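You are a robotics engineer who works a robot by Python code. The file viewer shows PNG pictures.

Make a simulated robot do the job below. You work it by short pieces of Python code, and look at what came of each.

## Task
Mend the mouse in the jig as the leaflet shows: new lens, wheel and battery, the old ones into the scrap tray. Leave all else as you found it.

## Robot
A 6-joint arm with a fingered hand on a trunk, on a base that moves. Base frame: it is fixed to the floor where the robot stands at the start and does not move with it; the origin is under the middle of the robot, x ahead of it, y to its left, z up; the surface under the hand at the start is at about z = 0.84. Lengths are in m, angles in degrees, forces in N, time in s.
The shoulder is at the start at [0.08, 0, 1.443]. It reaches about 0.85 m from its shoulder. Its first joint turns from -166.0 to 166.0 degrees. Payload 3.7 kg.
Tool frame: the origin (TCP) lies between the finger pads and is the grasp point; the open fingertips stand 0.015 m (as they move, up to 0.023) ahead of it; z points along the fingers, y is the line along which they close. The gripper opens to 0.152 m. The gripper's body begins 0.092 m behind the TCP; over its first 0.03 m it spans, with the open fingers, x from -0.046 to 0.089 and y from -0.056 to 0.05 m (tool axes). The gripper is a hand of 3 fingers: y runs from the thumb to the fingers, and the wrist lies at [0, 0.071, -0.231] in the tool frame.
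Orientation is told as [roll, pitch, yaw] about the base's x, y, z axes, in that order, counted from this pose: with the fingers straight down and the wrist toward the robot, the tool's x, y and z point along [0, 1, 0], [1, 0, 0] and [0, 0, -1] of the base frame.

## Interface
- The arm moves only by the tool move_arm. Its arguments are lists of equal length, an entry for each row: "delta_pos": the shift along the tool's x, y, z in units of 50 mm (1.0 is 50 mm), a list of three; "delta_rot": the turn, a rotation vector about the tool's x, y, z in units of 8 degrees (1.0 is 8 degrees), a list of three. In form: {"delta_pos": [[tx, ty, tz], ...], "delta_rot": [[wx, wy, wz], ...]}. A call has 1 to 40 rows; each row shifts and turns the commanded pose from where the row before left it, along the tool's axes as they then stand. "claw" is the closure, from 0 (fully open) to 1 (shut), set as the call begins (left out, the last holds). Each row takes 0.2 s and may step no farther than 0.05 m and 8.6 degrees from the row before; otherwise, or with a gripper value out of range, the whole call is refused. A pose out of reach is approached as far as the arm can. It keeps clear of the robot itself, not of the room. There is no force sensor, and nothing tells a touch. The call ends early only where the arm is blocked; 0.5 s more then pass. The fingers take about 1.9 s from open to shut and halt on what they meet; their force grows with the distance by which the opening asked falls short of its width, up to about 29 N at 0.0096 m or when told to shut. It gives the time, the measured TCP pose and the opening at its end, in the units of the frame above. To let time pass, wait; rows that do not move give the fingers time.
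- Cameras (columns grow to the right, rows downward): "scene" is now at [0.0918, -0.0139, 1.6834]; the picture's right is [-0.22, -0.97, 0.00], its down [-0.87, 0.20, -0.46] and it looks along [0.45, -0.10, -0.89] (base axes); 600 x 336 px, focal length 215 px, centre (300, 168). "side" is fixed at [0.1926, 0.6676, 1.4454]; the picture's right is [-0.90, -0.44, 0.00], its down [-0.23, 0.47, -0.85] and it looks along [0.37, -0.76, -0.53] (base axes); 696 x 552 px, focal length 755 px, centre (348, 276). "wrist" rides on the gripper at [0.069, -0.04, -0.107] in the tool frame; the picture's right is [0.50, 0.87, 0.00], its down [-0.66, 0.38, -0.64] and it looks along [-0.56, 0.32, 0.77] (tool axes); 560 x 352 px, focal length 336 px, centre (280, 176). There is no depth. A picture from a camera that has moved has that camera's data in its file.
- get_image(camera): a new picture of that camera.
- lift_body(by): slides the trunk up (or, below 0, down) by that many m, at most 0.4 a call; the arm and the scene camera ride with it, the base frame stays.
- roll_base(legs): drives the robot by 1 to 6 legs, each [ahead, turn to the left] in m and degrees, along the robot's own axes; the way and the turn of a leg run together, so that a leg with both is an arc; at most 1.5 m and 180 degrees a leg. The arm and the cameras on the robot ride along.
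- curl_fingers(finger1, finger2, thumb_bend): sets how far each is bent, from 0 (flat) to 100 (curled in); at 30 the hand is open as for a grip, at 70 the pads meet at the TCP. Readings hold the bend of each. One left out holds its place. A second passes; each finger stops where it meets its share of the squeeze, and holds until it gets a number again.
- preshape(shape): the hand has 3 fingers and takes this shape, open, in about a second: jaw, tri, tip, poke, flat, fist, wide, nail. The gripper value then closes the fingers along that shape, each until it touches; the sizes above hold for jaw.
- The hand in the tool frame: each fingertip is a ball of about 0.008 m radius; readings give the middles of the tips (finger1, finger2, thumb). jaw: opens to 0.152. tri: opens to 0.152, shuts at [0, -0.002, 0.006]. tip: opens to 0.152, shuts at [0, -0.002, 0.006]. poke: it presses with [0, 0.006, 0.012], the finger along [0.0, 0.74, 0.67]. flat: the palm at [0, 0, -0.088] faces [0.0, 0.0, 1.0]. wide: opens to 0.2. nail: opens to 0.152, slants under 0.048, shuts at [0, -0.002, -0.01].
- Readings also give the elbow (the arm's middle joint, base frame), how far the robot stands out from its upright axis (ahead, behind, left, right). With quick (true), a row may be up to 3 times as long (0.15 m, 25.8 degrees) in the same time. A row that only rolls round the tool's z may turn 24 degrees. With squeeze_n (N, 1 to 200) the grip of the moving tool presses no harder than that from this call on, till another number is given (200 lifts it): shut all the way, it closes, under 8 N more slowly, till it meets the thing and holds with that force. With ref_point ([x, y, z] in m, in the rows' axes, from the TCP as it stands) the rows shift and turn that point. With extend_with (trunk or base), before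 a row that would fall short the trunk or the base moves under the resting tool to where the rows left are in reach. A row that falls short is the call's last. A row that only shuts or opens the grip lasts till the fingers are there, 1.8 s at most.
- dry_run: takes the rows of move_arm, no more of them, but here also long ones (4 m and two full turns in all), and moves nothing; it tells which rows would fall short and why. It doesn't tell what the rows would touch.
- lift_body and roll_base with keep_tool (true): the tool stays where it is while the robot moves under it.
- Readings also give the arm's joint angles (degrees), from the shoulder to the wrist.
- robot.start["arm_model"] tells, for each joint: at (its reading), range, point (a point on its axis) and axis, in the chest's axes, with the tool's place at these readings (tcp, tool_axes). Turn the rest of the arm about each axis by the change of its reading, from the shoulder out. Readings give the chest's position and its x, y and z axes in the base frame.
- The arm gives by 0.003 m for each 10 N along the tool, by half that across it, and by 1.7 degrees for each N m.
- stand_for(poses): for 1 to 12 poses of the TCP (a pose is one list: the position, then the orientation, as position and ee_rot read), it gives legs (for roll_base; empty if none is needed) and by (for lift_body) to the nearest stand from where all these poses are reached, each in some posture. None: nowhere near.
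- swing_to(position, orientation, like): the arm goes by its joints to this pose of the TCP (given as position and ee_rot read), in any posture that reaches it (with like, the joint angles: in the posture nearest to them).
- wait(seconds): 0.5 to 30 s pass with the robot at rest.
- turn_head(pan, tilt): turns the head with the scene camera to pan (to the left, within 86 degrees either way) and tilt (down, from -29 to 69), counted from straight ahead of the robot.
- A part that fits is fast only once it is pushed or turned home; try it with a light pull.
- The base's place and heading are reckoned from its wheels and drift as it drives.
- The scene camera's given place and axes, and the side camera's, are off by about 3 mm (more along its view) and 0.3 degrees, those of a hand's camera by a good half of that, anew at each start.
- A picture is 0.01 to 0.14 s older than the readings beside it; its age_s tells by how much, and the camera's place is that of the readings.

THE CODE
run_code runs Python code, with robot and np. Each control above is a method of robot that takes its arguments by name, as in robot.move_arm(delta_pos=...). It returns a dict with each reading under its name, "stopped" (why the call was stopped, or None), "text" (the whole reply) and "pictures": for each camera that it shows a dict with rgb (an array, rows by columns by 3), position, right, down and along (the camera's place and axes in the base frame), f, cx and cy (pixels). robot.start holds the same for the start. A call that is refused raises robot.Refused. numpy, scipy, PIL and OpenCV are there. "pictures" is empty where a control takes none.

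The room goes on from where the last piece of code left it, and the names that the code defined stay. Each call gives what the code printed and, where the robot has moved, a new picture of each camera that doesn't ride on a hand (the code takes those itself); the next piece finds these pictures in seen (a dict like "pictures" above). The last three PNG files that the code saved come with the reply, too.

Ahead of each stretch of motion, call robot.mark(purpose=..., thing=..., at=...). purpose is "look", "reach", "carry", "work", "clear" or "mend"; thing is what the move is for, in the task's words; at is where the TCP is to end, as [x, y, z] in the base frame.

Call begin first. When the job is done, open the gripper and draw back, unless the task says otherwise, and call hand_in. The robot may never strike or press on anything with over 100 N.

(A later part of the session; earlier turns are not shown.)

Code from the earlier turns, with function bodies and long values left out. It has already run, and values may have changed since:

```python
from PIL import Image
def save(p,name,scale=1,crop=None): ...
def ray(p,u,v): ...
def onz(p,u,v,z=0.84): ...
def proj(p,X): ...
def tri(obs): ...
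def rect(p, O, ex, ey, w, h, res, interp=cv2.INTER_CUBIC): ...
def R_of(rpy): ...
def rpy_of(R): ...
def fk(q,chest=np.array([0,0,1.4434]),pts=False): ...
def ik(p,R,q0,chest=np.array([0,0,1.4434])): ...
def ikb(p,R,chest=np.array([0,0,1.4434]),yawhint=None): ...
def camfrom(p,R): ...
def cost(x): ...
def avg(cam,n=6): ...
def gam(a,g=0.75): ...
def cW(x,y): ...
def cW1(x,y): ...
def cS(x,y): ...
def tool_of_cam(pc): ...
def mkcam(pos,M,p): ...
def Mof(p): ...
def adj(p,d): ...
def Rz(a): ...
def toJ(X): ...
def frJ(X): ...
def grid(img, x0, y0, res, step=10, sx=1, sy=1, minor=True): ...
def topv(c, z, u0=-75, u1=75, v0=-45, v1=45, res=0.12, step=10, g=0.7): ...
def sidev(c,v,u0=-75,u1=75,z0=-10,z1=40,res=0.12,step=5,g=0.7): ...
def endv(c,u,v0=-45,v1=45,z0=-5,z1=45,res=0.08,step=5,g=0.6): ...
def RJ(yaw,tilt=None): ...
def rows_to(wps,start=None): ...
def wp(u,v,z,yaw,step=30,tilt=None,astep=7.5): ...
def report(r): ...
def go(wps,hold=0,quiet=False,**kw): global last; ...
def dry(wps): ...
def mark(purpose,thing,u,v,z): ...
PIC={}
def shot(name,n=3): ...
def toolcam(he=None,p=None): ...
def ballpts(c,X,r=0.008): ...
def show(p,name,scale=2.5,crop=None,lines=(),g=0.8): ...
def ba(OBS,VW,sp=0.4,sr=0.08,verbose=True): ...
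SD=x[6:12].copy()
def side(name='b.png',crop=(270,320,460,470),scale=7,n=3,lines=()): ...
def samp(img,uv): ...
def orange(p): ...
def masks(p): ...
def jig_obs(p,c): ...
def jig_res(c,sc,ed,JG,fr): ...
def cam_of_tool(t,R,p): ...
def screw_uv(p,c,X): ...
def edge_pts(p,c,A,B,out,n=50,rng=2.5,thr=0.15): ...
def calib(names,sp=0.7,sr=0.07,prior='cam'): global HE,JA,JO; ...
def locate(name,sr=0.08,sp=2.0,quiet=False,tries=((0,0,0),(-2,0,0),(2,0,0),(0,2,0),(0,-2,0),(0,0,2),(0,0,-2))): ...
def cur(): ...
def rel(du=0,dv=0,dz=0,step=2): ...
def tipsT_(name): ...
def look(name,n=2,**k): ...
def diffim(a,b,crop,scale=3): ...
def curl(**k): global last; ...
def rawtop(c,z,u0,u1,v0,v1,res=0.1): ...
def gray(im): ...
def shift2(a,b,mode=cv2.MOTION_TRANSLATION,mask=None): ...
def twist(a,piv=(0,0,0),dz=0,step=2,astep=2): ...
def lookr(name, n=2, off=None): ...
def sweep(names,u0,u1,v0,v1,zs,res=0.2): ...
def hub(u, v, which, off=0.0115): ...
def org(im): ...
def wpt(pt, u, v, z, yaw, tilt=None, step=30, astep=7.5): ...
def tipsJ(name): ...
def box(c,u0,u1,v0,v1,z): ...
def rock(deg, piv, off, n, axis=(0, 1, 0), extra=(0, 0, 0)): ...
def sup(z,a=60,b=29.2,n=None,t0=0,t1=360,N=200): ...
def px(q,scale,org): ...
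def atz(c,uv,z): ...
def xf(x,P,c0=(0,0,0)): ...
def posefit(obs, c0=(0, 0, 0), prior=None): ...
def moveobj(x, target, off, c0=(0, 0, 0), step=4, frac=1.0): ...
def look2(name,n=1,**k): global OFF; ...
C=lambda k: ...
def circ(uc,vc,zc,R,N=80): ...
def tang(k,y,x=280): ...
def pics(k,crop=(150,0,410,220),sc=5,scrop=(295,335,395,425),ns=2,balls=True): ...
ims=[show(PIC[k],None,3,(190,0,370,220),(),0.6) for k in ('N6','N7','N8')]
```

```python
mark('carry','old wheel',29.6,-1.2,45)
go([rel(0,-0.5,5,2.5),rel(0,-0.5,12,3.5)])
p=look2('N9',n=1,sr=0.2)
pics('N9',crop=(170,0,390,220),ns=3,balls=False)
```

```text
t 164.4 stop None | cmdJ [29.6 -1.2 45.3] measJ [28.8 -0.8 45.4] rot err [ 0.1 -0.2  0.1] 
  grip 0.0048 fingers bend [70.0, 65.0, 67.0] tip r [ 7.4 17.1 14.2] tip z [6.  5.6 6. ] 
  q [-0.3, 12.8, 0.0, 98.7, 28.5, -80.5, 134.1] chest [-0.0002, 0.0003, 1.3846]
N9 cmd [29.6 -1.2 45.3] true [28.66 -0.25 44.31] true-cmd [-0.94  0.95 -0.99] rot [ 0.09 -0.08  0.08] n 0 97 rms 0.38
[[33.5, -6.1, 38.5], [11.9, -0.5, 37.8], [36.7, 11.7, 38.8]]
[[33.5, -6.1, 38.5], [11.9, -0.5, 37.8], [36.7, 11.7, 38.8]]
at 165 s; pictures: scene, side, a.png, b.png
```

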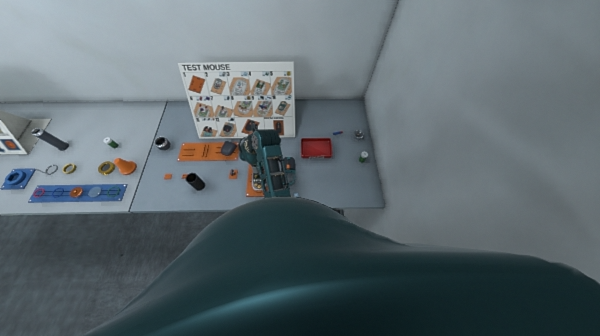

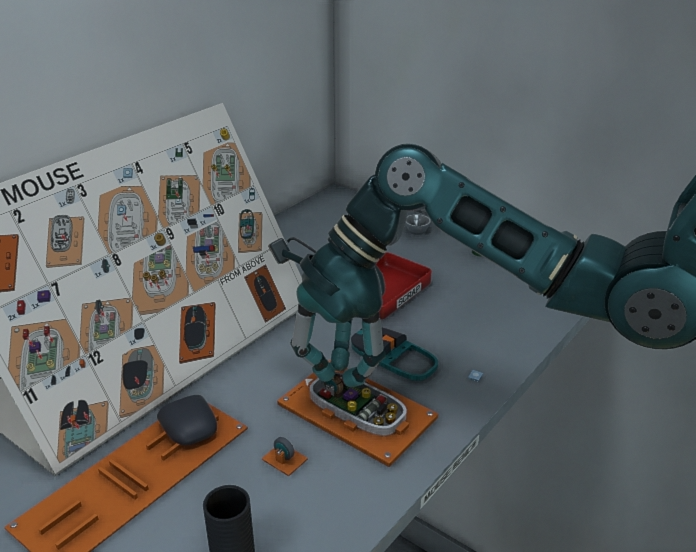

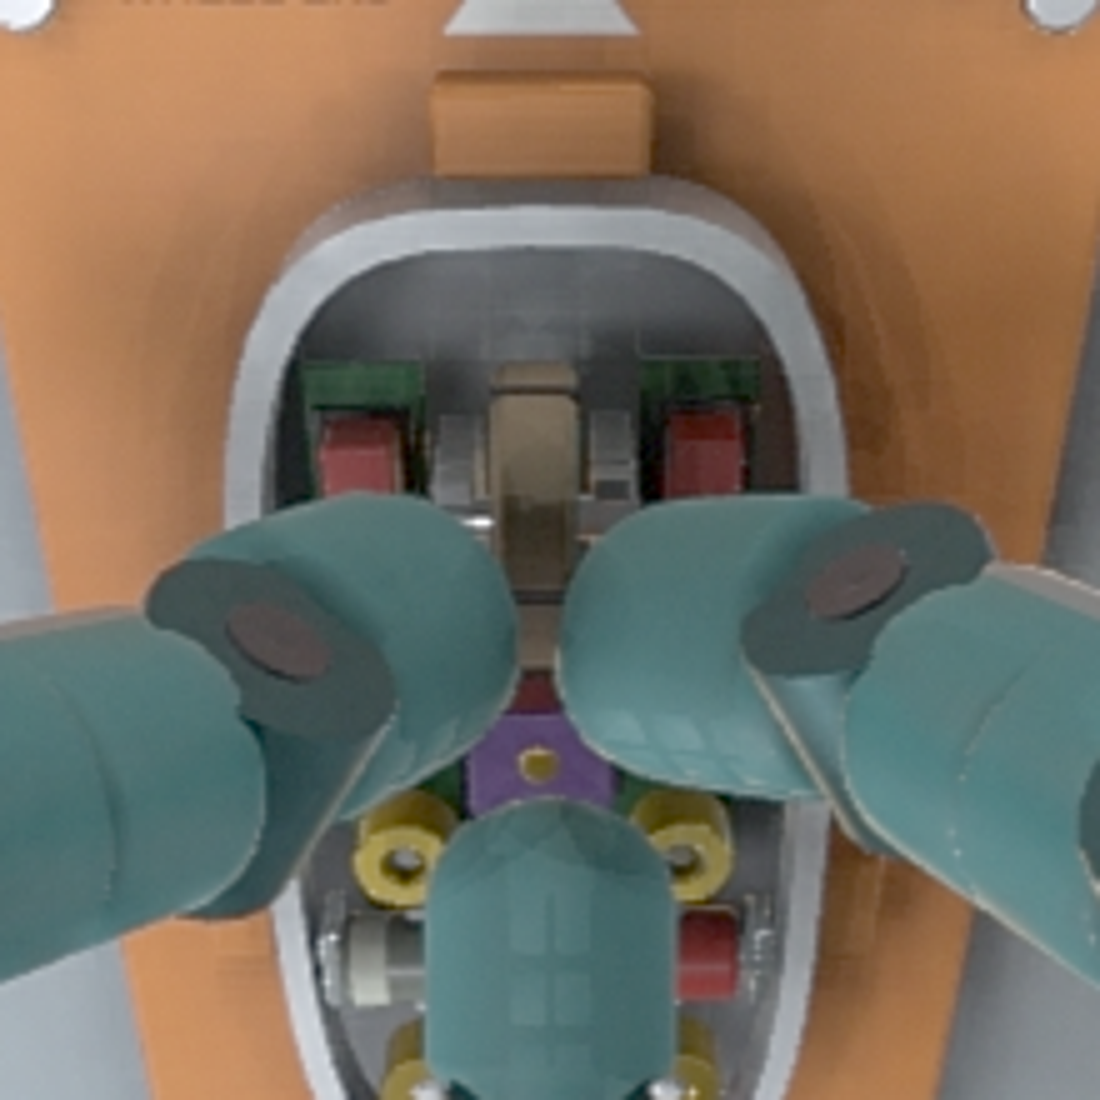

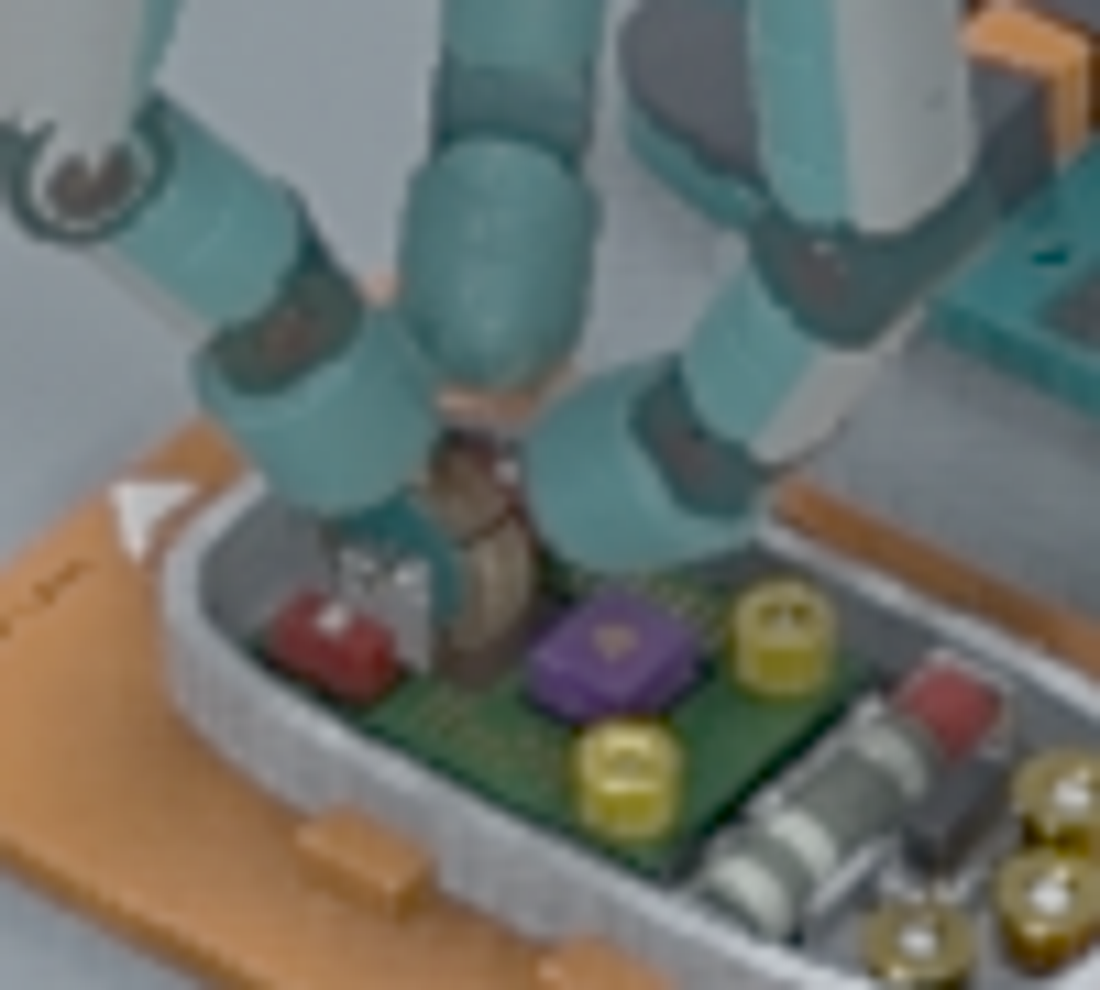

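```python
mark('mend','old wheel',35.6,-3.6,31.5)
dry([wp(35.6,-3.6,44,-90),wp(35.6,-3.6,31,-90)])
go([wp(35.6,-3.6,43,-90,3,(0,0,0),7)],claw=0.85)
p=look2('O0',n=2,sr=0.1)
pics('O0',crop=(150,0,410,240),sc=4.5,ns=2)
```

```text
6 rows: every row is in reach
fingertips at the last pose, as now bent (base frame): [[0.519, 0.043, 0.875], [0.495, 0.044, 0.875], [0.514, 0.061, 0.875]]
t 166.4 stop None | cmdJ [35.6 -3.6 43. ] measJ [36.1 -2.9 42.3] rot err [ 0.2 -0.4  0.5] 
  grip 0.0242 nail bend [72.0, 71.0, 55.0] tip r [16.  17.3 21.3] tip z [-11.8 -11.2 -11.3] 
  q [2.7, 21.3, 0.0, 85.8, 40.0, -97.4, 107.4] chest [0.0002, 0.0003, 1.3846]
O0 cmd [35.6 -3.6 43. ] true [34.82 -1.83 41.63] true-cmd [-0.78  1.77 -1.37] rot [ 0.08 -0.19  0.24] n 1 97 rms 0.28
[[48.8, -9.6, 53.5], [19.7, -10.4, 52.8], [35.5, 19.5, 53.0]]
[[48.8, -9.6, 53.5], [19.7, -10.4, 52.8], [35.5, 19.5, 53.0]]
at 166 s; pictures: scene, side, a.png, b.png
```

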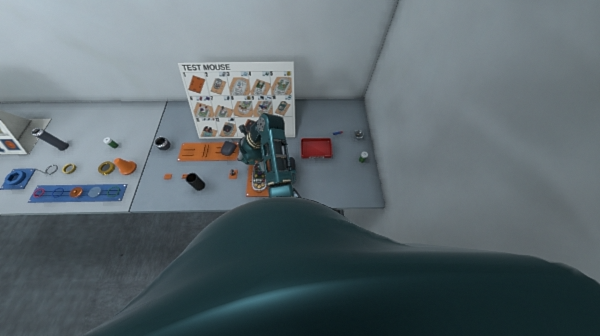

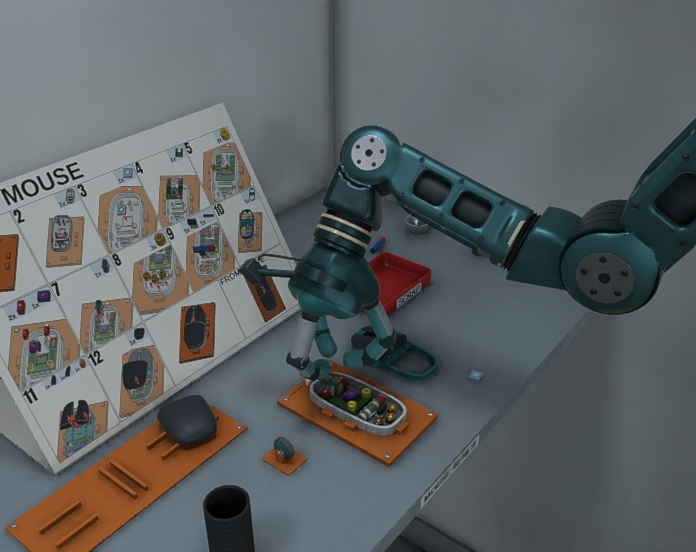

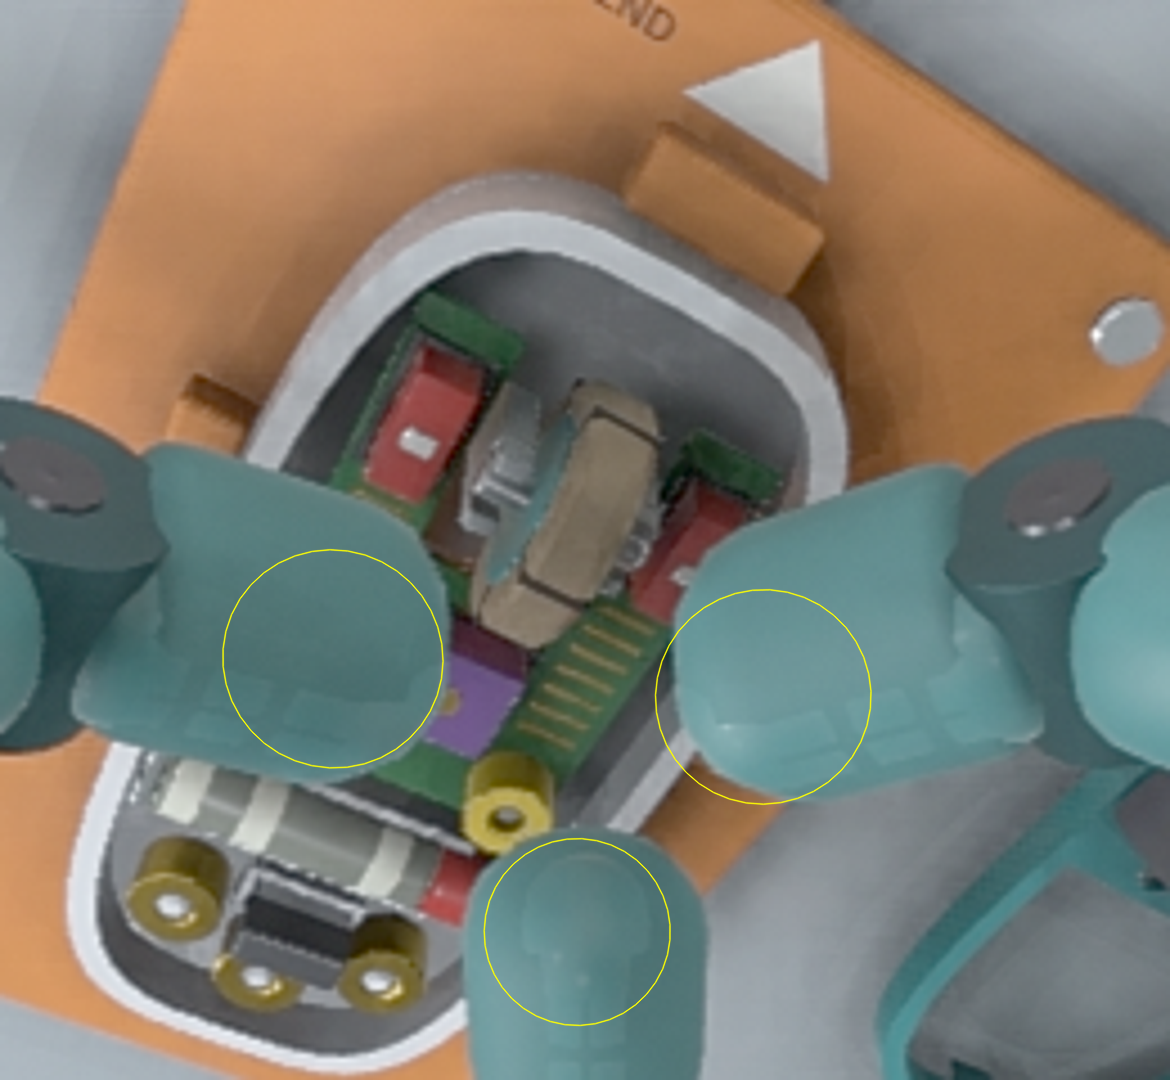

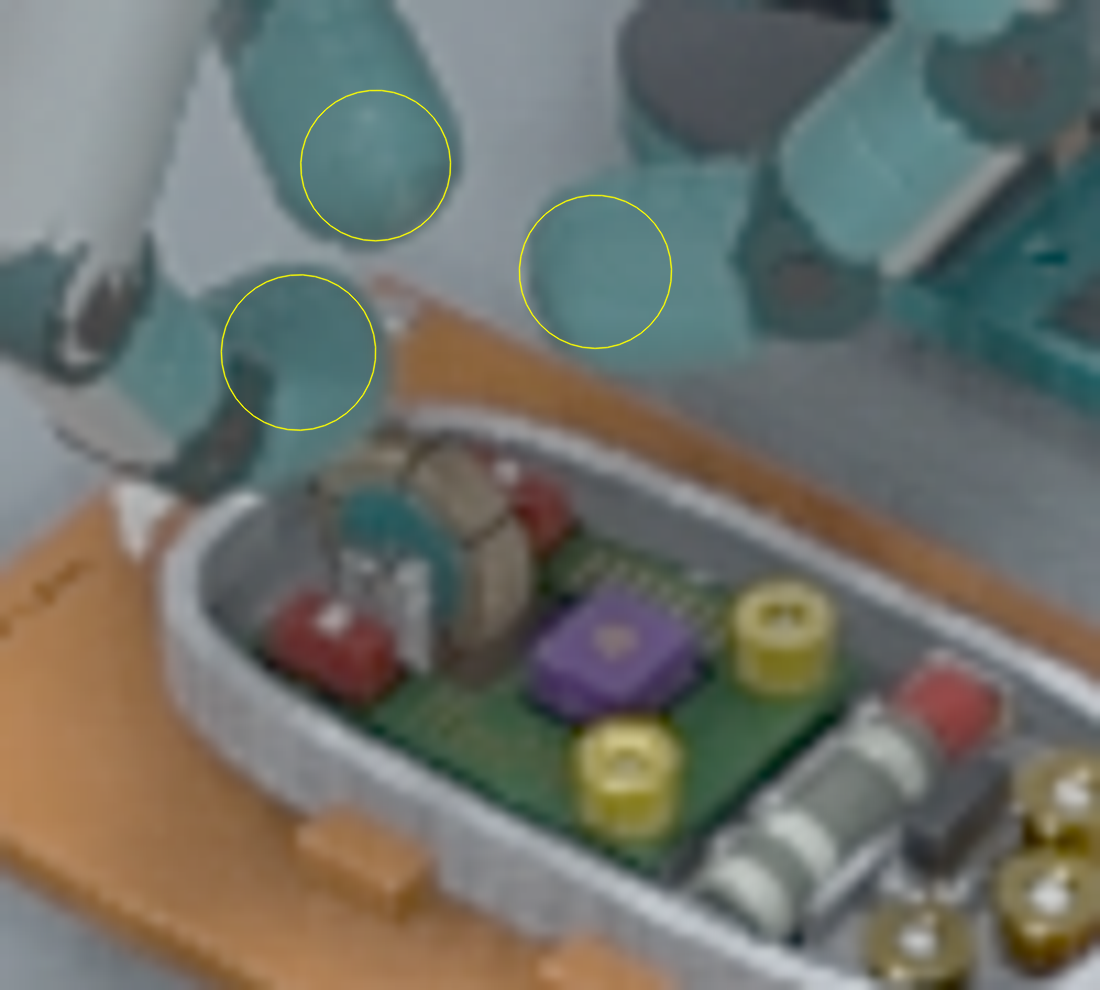

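```python
r=robot.preshape(shape='tip')
go([wp(35.6,-4.1,41,-90,0.4)],claw=0.86,hold=3,squeeze_n=6)
p=look2('O1',n=2,sr=0.1)
Image.fromarray(np.hstack([topv(C('O1'),z,18,52,-14,14,0.05,2,0.6) for z in (15,27)])).save('c.png')
pics('O1',crop=(150,0,410,240),sc=4.5,ns=2)
```

```text
t 171.8 stop None | cmdJ [35.6 -4.1 41. ] measJ [36.3 -3.8 40.6] rot err [ 0.2 -0.2  0.1] 
  grip 0.0223 tip bend [65.0, 65.0, 64.0] tip r [19.  17.8 19. ] tip z [6.6 6.7 5.7] 
  q [2.9, 21.2, 0.0, 85.6, 40.0, -97.2, 107.3] chest [-0.0002, 0.0003, 1.3846]
O1 cmd [35.6 -4.1 41. ] true [34.38 -2.99 40.57] true-cmd [-1.22  1.11 -0.43] rot [ 0.07 -0.18  0.06] n 1 98 rms 0.24
[[51.1, -12.0, 34.0], [19.0, -11.9, 33.8], [33.9, 16.0, 34.9]]
[[51.1, -12.0, 34.0], [19.0, -11.9, 33.8], [33.9, 16.0, 34.9]]
at 172 s; pictures: scene, side, c.png, a.png, b.png
```

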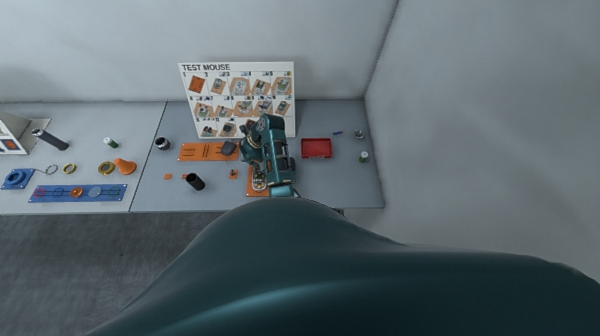

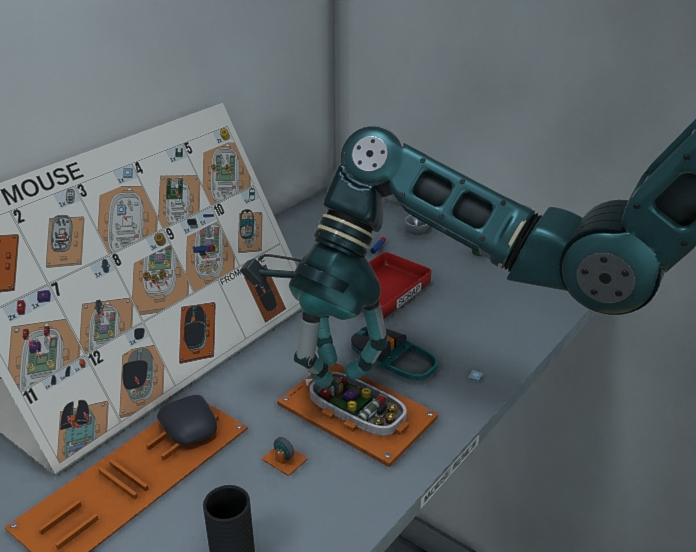

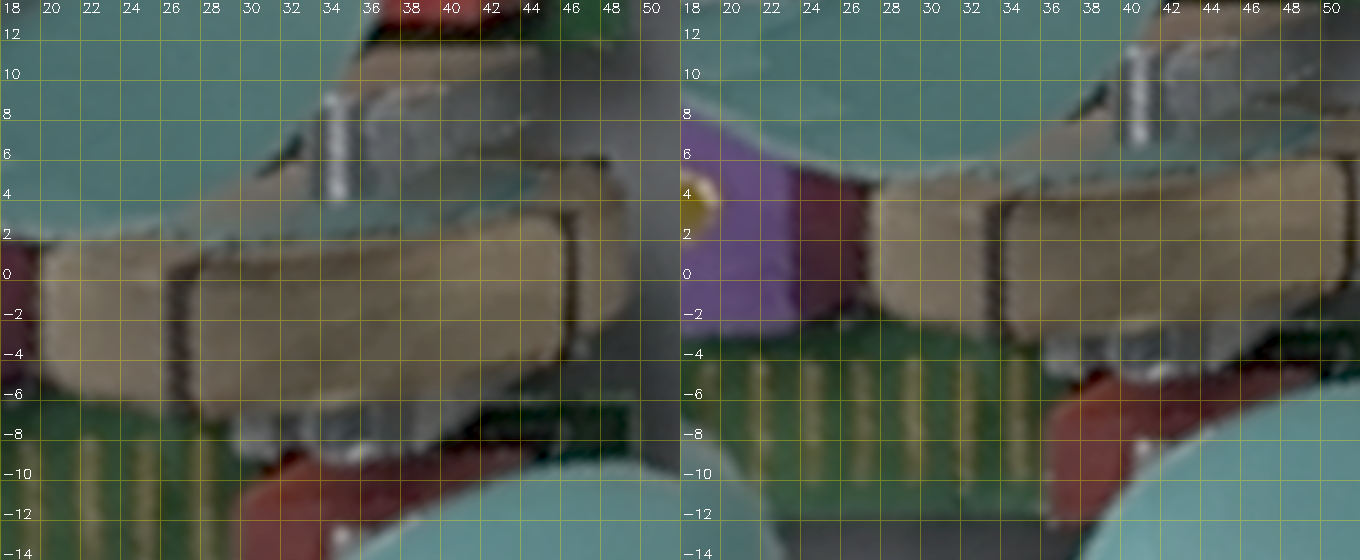

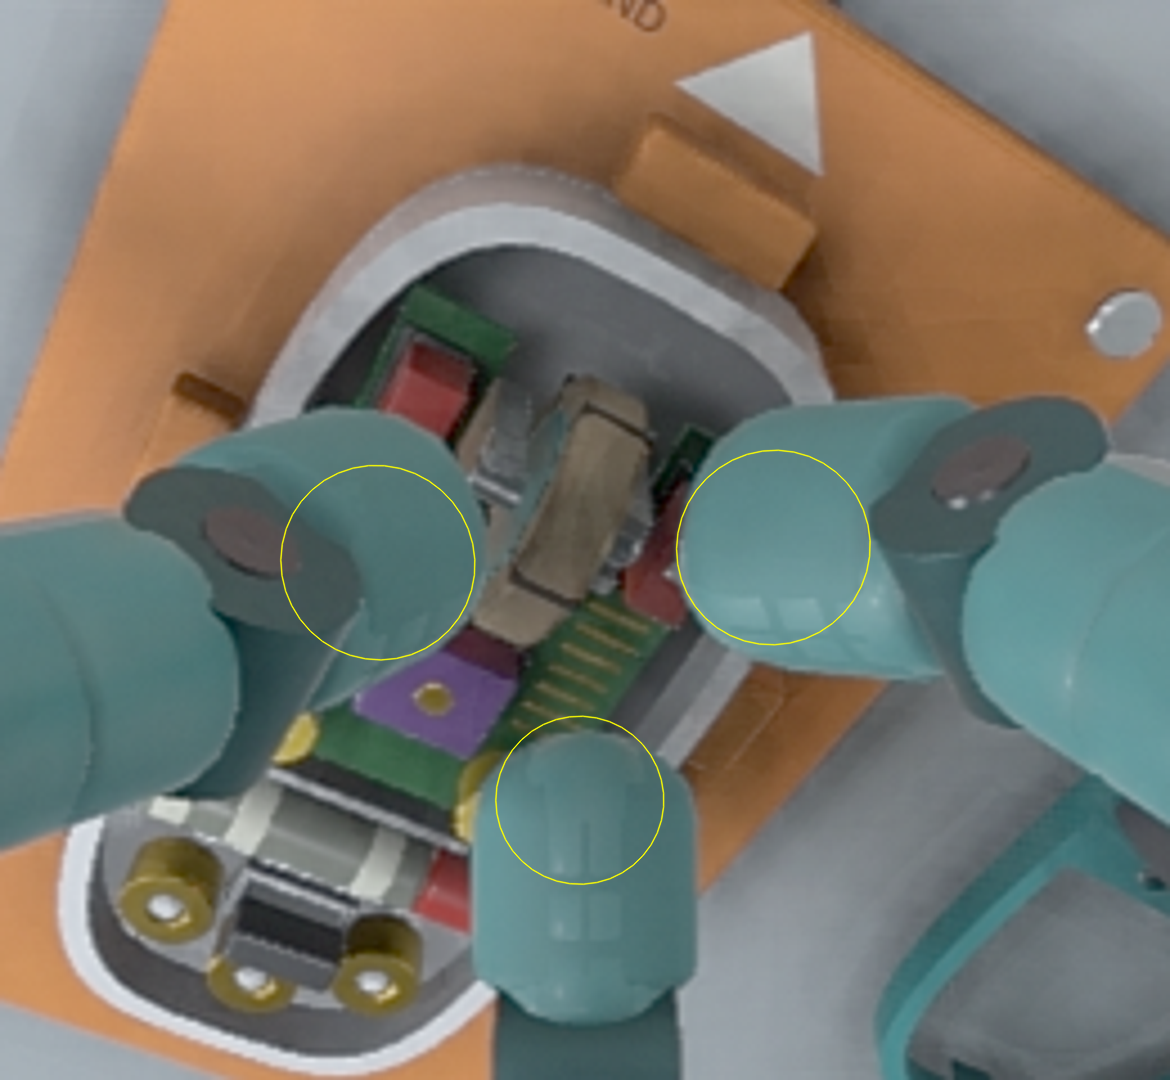

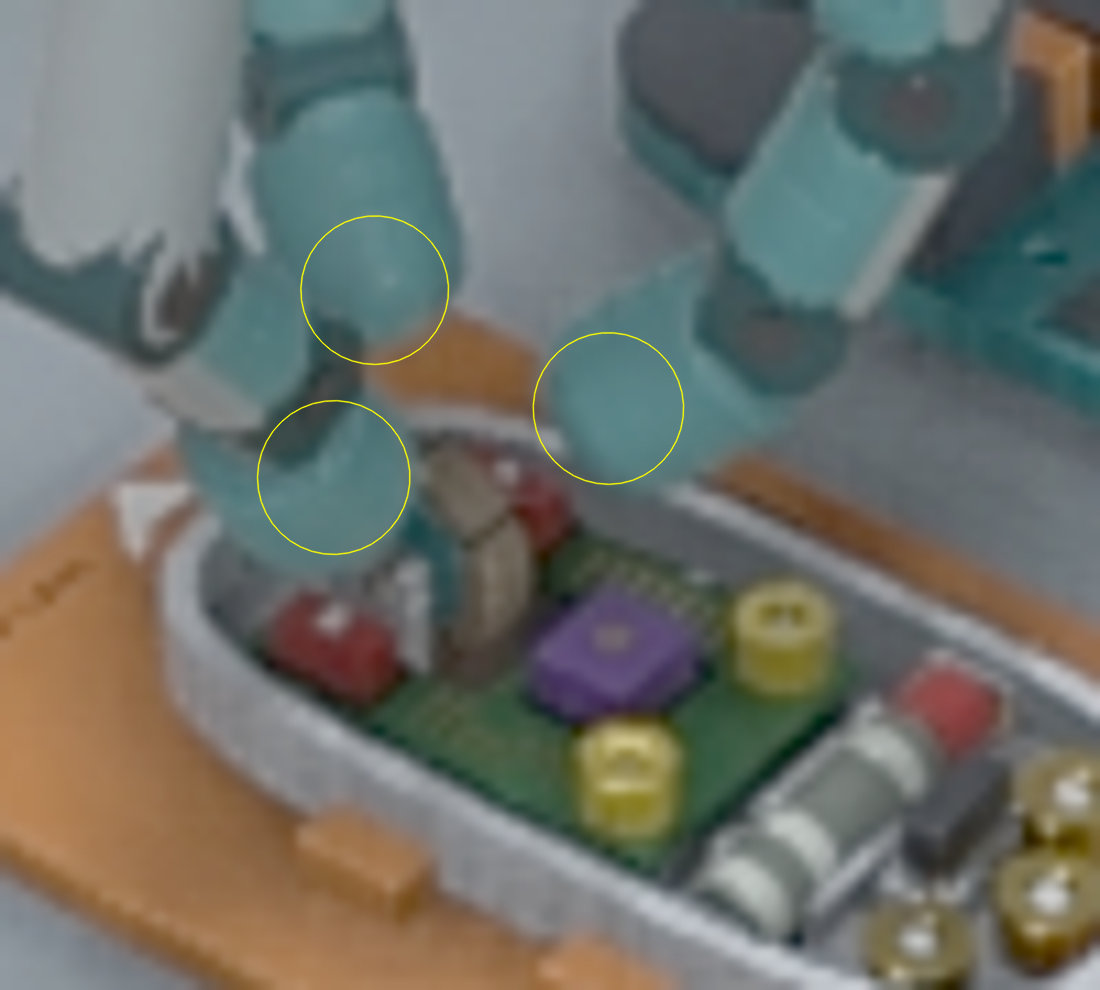

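```python
mark('reach','old wheel',36.0,-3.9,30.2)
go([wp(36.0,-3.9,30.2,-90,4)])
go([],claw=1,hold=3,squeeze_n=6)
p=look2('O2',n=1,sr=0.1)
pics('O2',crop=(150,0,410,240),sc=4.5,ns=2)
```

```text
t 172.7 stop None | cmdJ [36.  -3.9 30.2] measJ [35.9 -3.7 28.9] rot err [ 0.2 -0.2  0.1] 
  grip 0.0223 tip bend [65.0, 65.0, 64.0] tip r [19.  17.8 19. ] tip z [6.6 6.7 5.7] 
  q [2.9, 21.0, 0.0, 83.5, 39.8, -95.5, 105.8] chest [-0.0002, 0.0003, 1.3846]
t 174.2 stop None | cmdJ [36.  -3.9 30.2] measJ [35.9 -3.6 29.1] rot err [ 0.2 -0.2  0.1] 
  grip 0.0101 tip bend [69.0, 69.0, 67.0] tip r [ 9.8 11.6 13. ] tip z [5.3 5.3 6.1] 
  q [2.9, 21.0, 0.0, 83.6, 39.9, -95.5, 105.9] chest [-0.0002, 0.0003, 1.3846]
O2 cmd [36.  -3.9 30.2] true [34.44 -2.93 29.63] true-cmd [-1.56  0.97 -0.57] rot [ 0.04 -0.28  0.14] n 1 100 rms 0.42
[[43.1, -7.6, 24.4], [24.8, -9.4, 24.3], [33.9, 10.1, 23.5]]
[[43.1, -7.6, 24.4], [24.8, -9.4, 24.3], [33.9, 10.1, 23.5]]
at 174 s; pictures: scene, side, a.png, b.png
```

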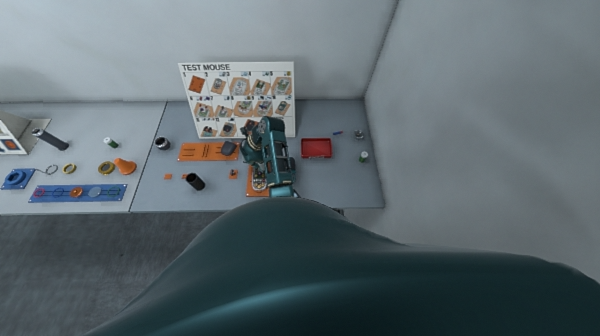

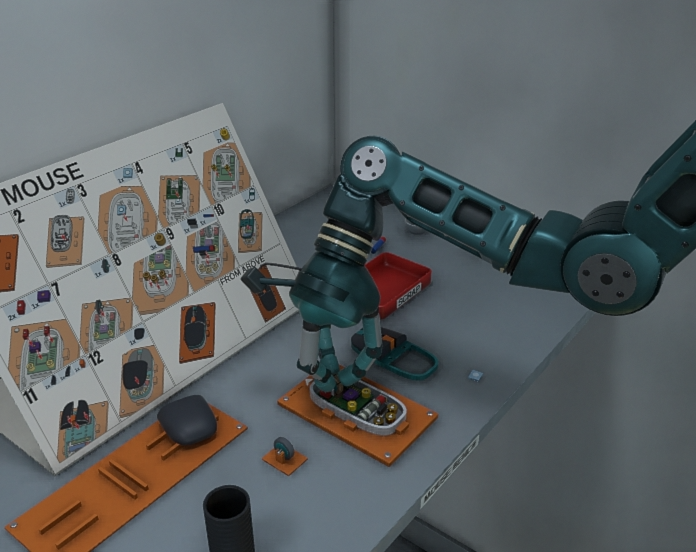

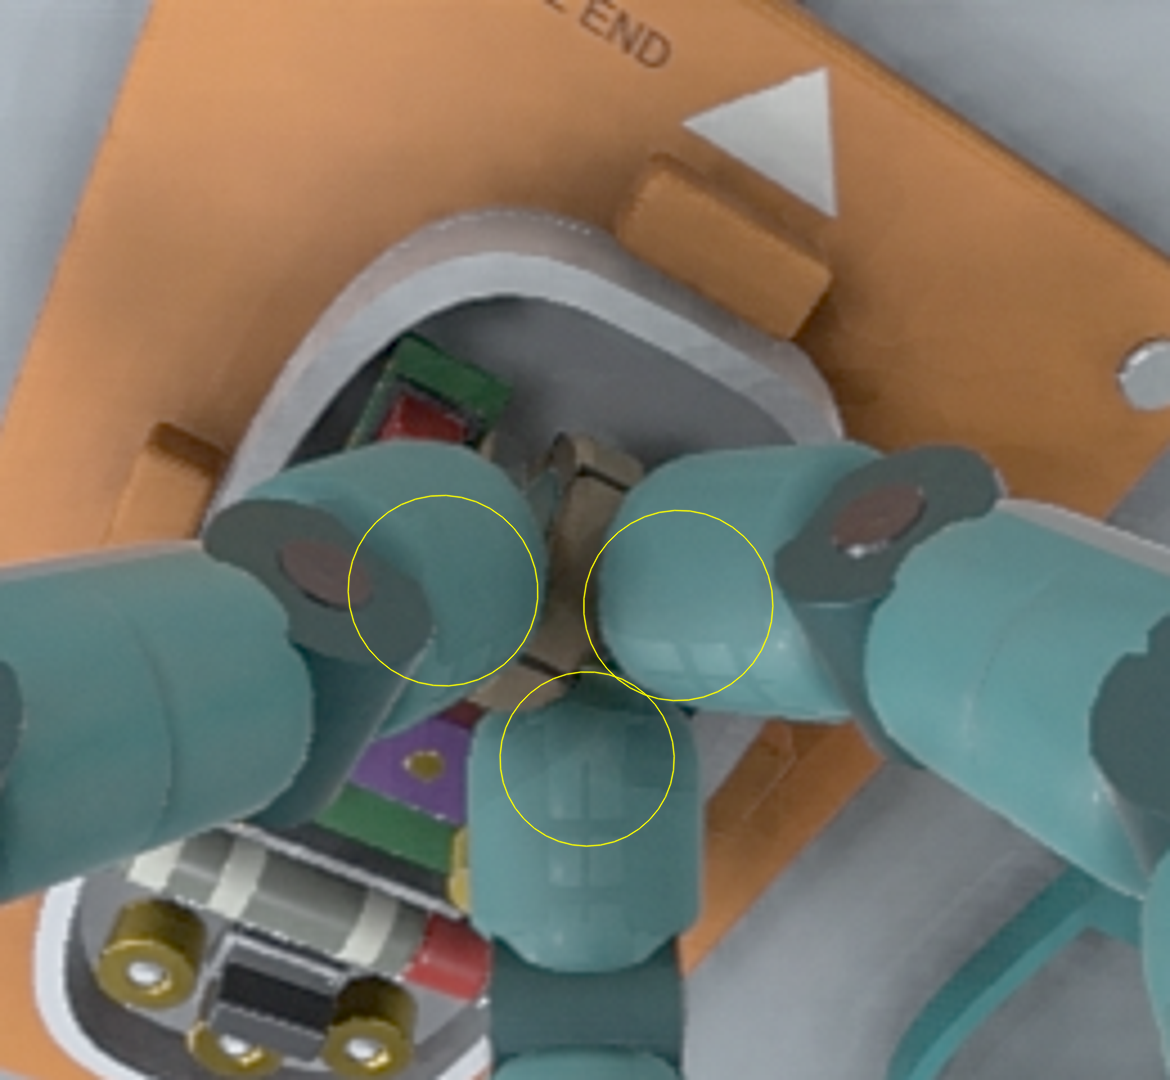

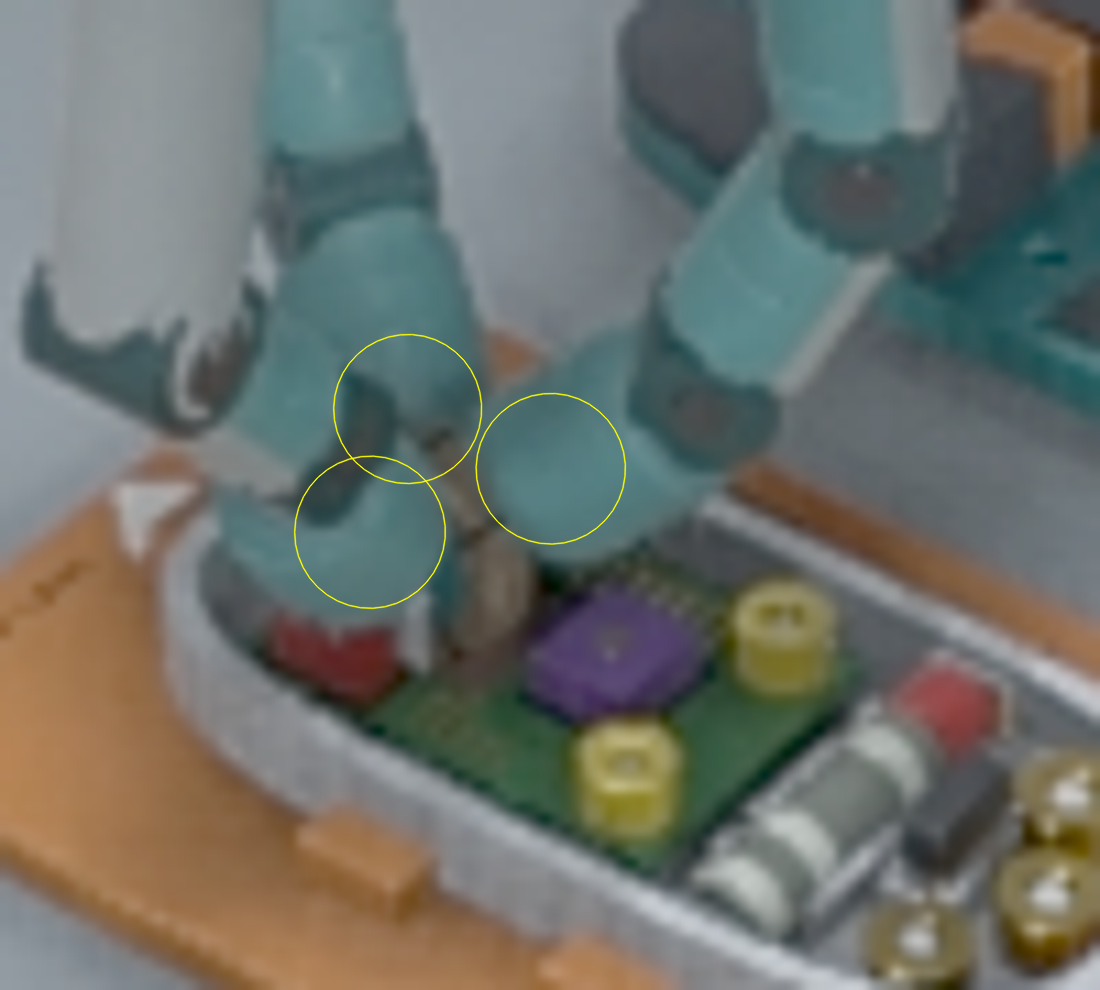

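```python
mark('carry','old wheel',36,-3.9,55)
go([rel(0,0,6,3),rel(0,0,24,6)])
p=look2('O3',n=1,sr=0.1)
pics('O3',crop=(150,0,410,240),sc=4.5,ns=2,scrop=(295,325,395,425),balls=False)
```

```text
t 175.7 stop None | cmdJ [36.  -3.9 54.2] measJ [36.9 -2.9 54.1] rot err [ 0.2 -0.2  0.1] 
  grip 0.0096 tip bend [69.0, 69.0, 67.0] tip r [ 9.8 11.6 13. ] tip z [5.3 5.3 6.1] 
  q [2.9, 21.7, 0.0, 87.7, 40.3, -99.1, 108.9] chest [-0.0002, 0.0003, 1.3846]
O3 cmd [36.  -3.9 54.2] true [34.73 -2.71 53.3 ] true-cmd [-1.27  1.19 -0.9 ] rot [ 0.02 -0.15  0.13] n 2 95 rms 0.33
[[43.4, -7.4, 48.0], [25.1, -9.1, 48.0], [34.2, 10.3, 47.2]]
[[43.4, -7.4, 48.0], [25.1, -9.1, 48.0], [34.2, 10.3, 47.2]]
at 176 s; pictures: scene, side, a.png, b.png
```

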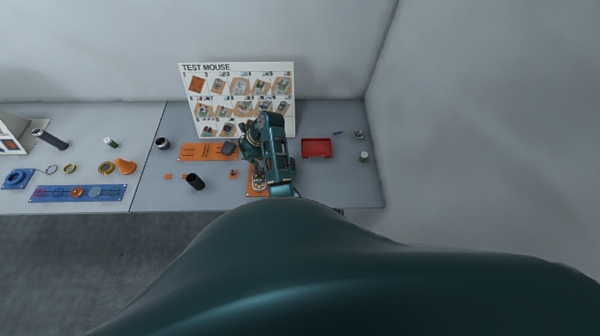

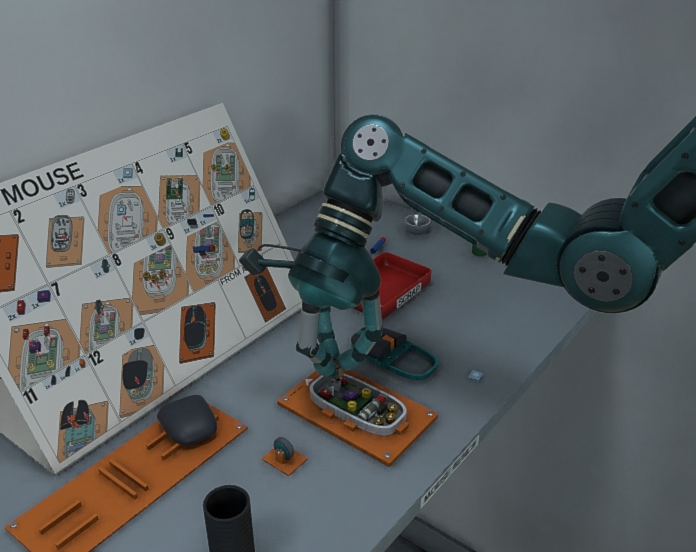

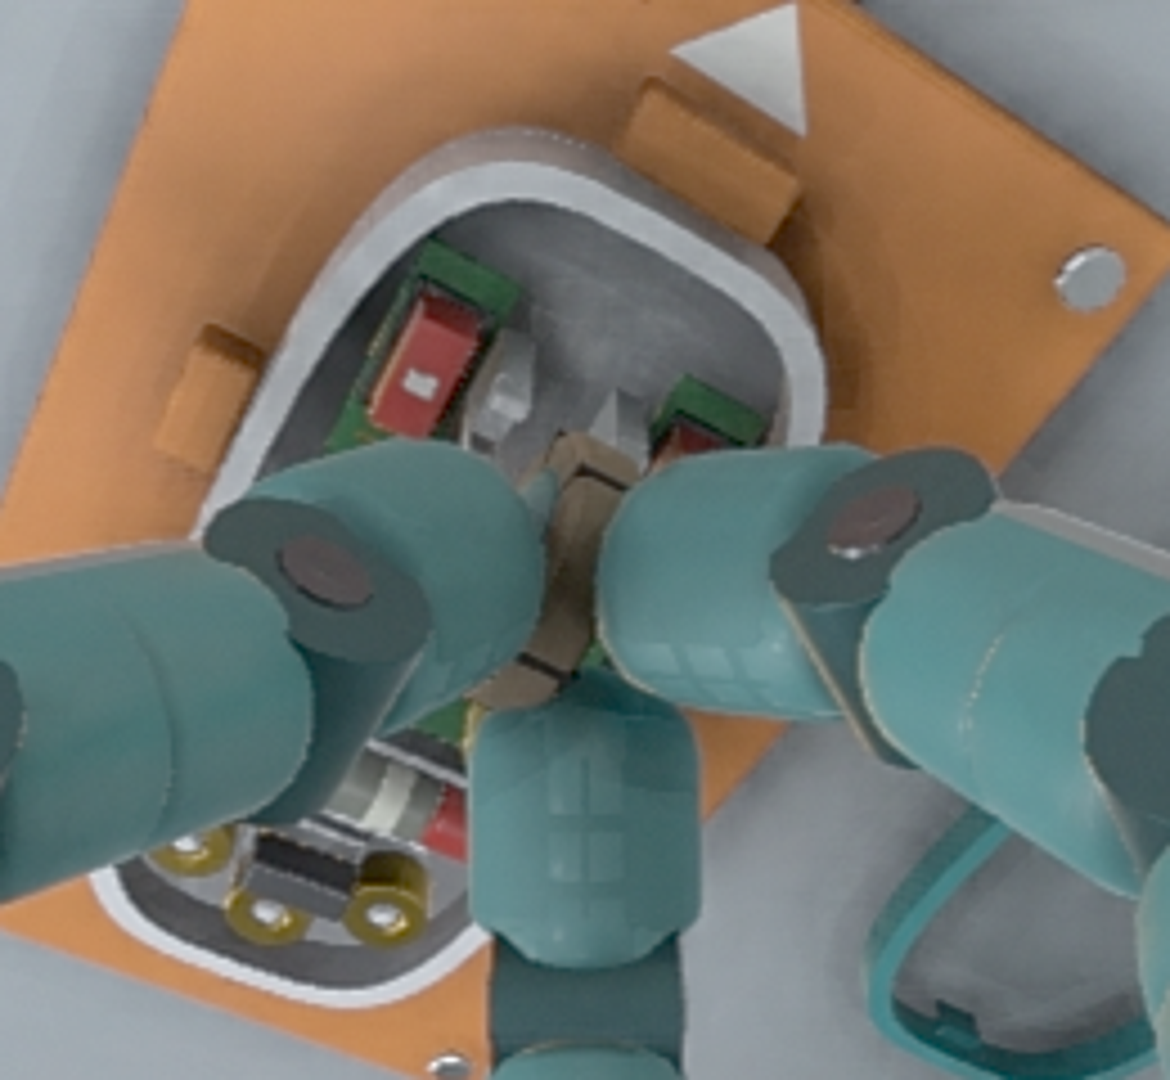

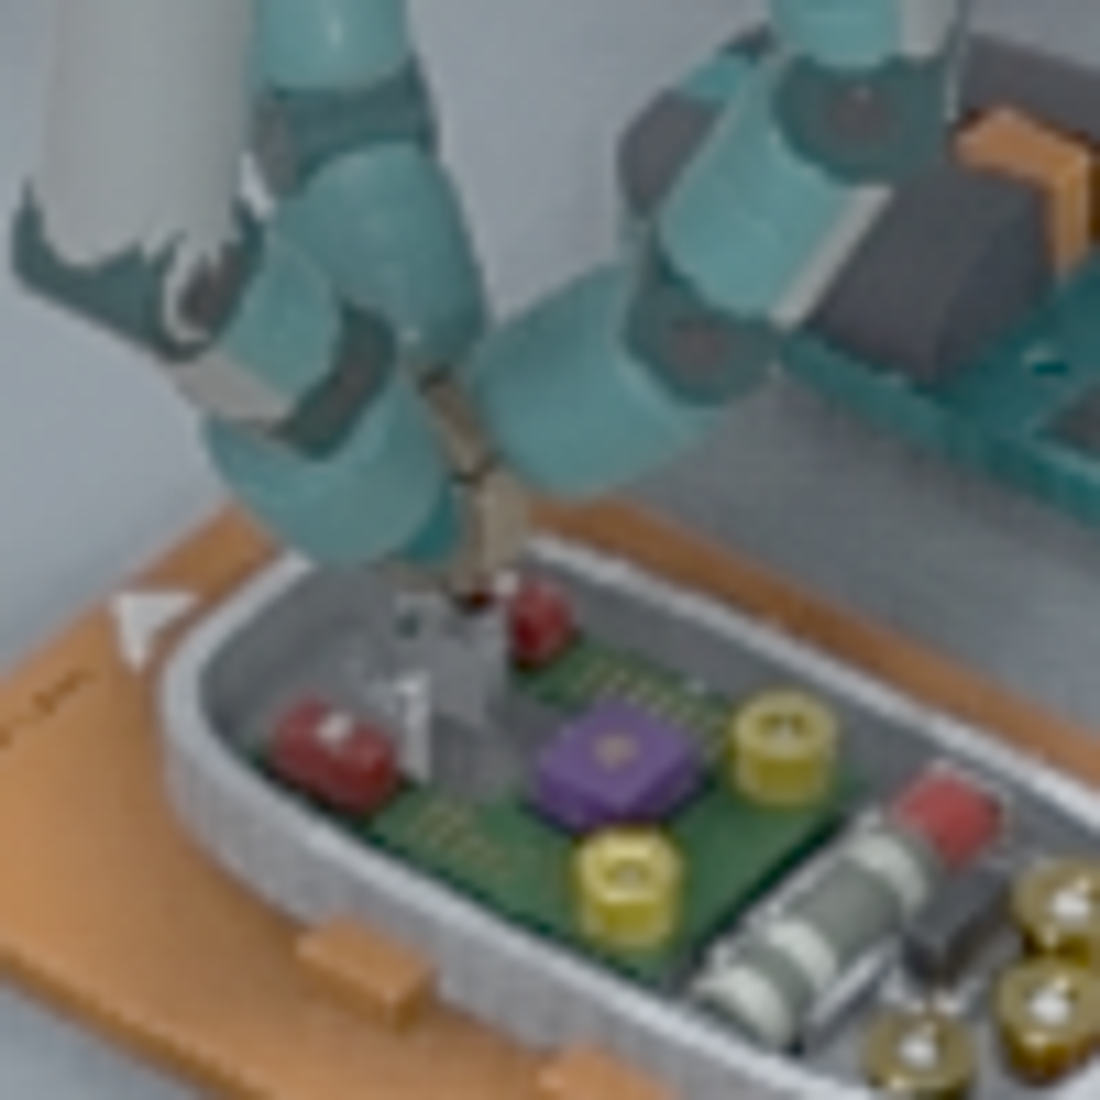

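```python
s=adj(avg('side',3),SD);show(s,'a.png',2,(0,0,696,552))
p=robot.get_image(camera='scene')['pictures']['scene'];show(p,'b.png',2,(0,0,600,336))
p=robot.get_image(camera='wrist')['pictures']['wrist'];show(p,'c.png',2,(0,0,560,352))
```

```text
at 176 s; pictures: a.png, b.png, c.png
```

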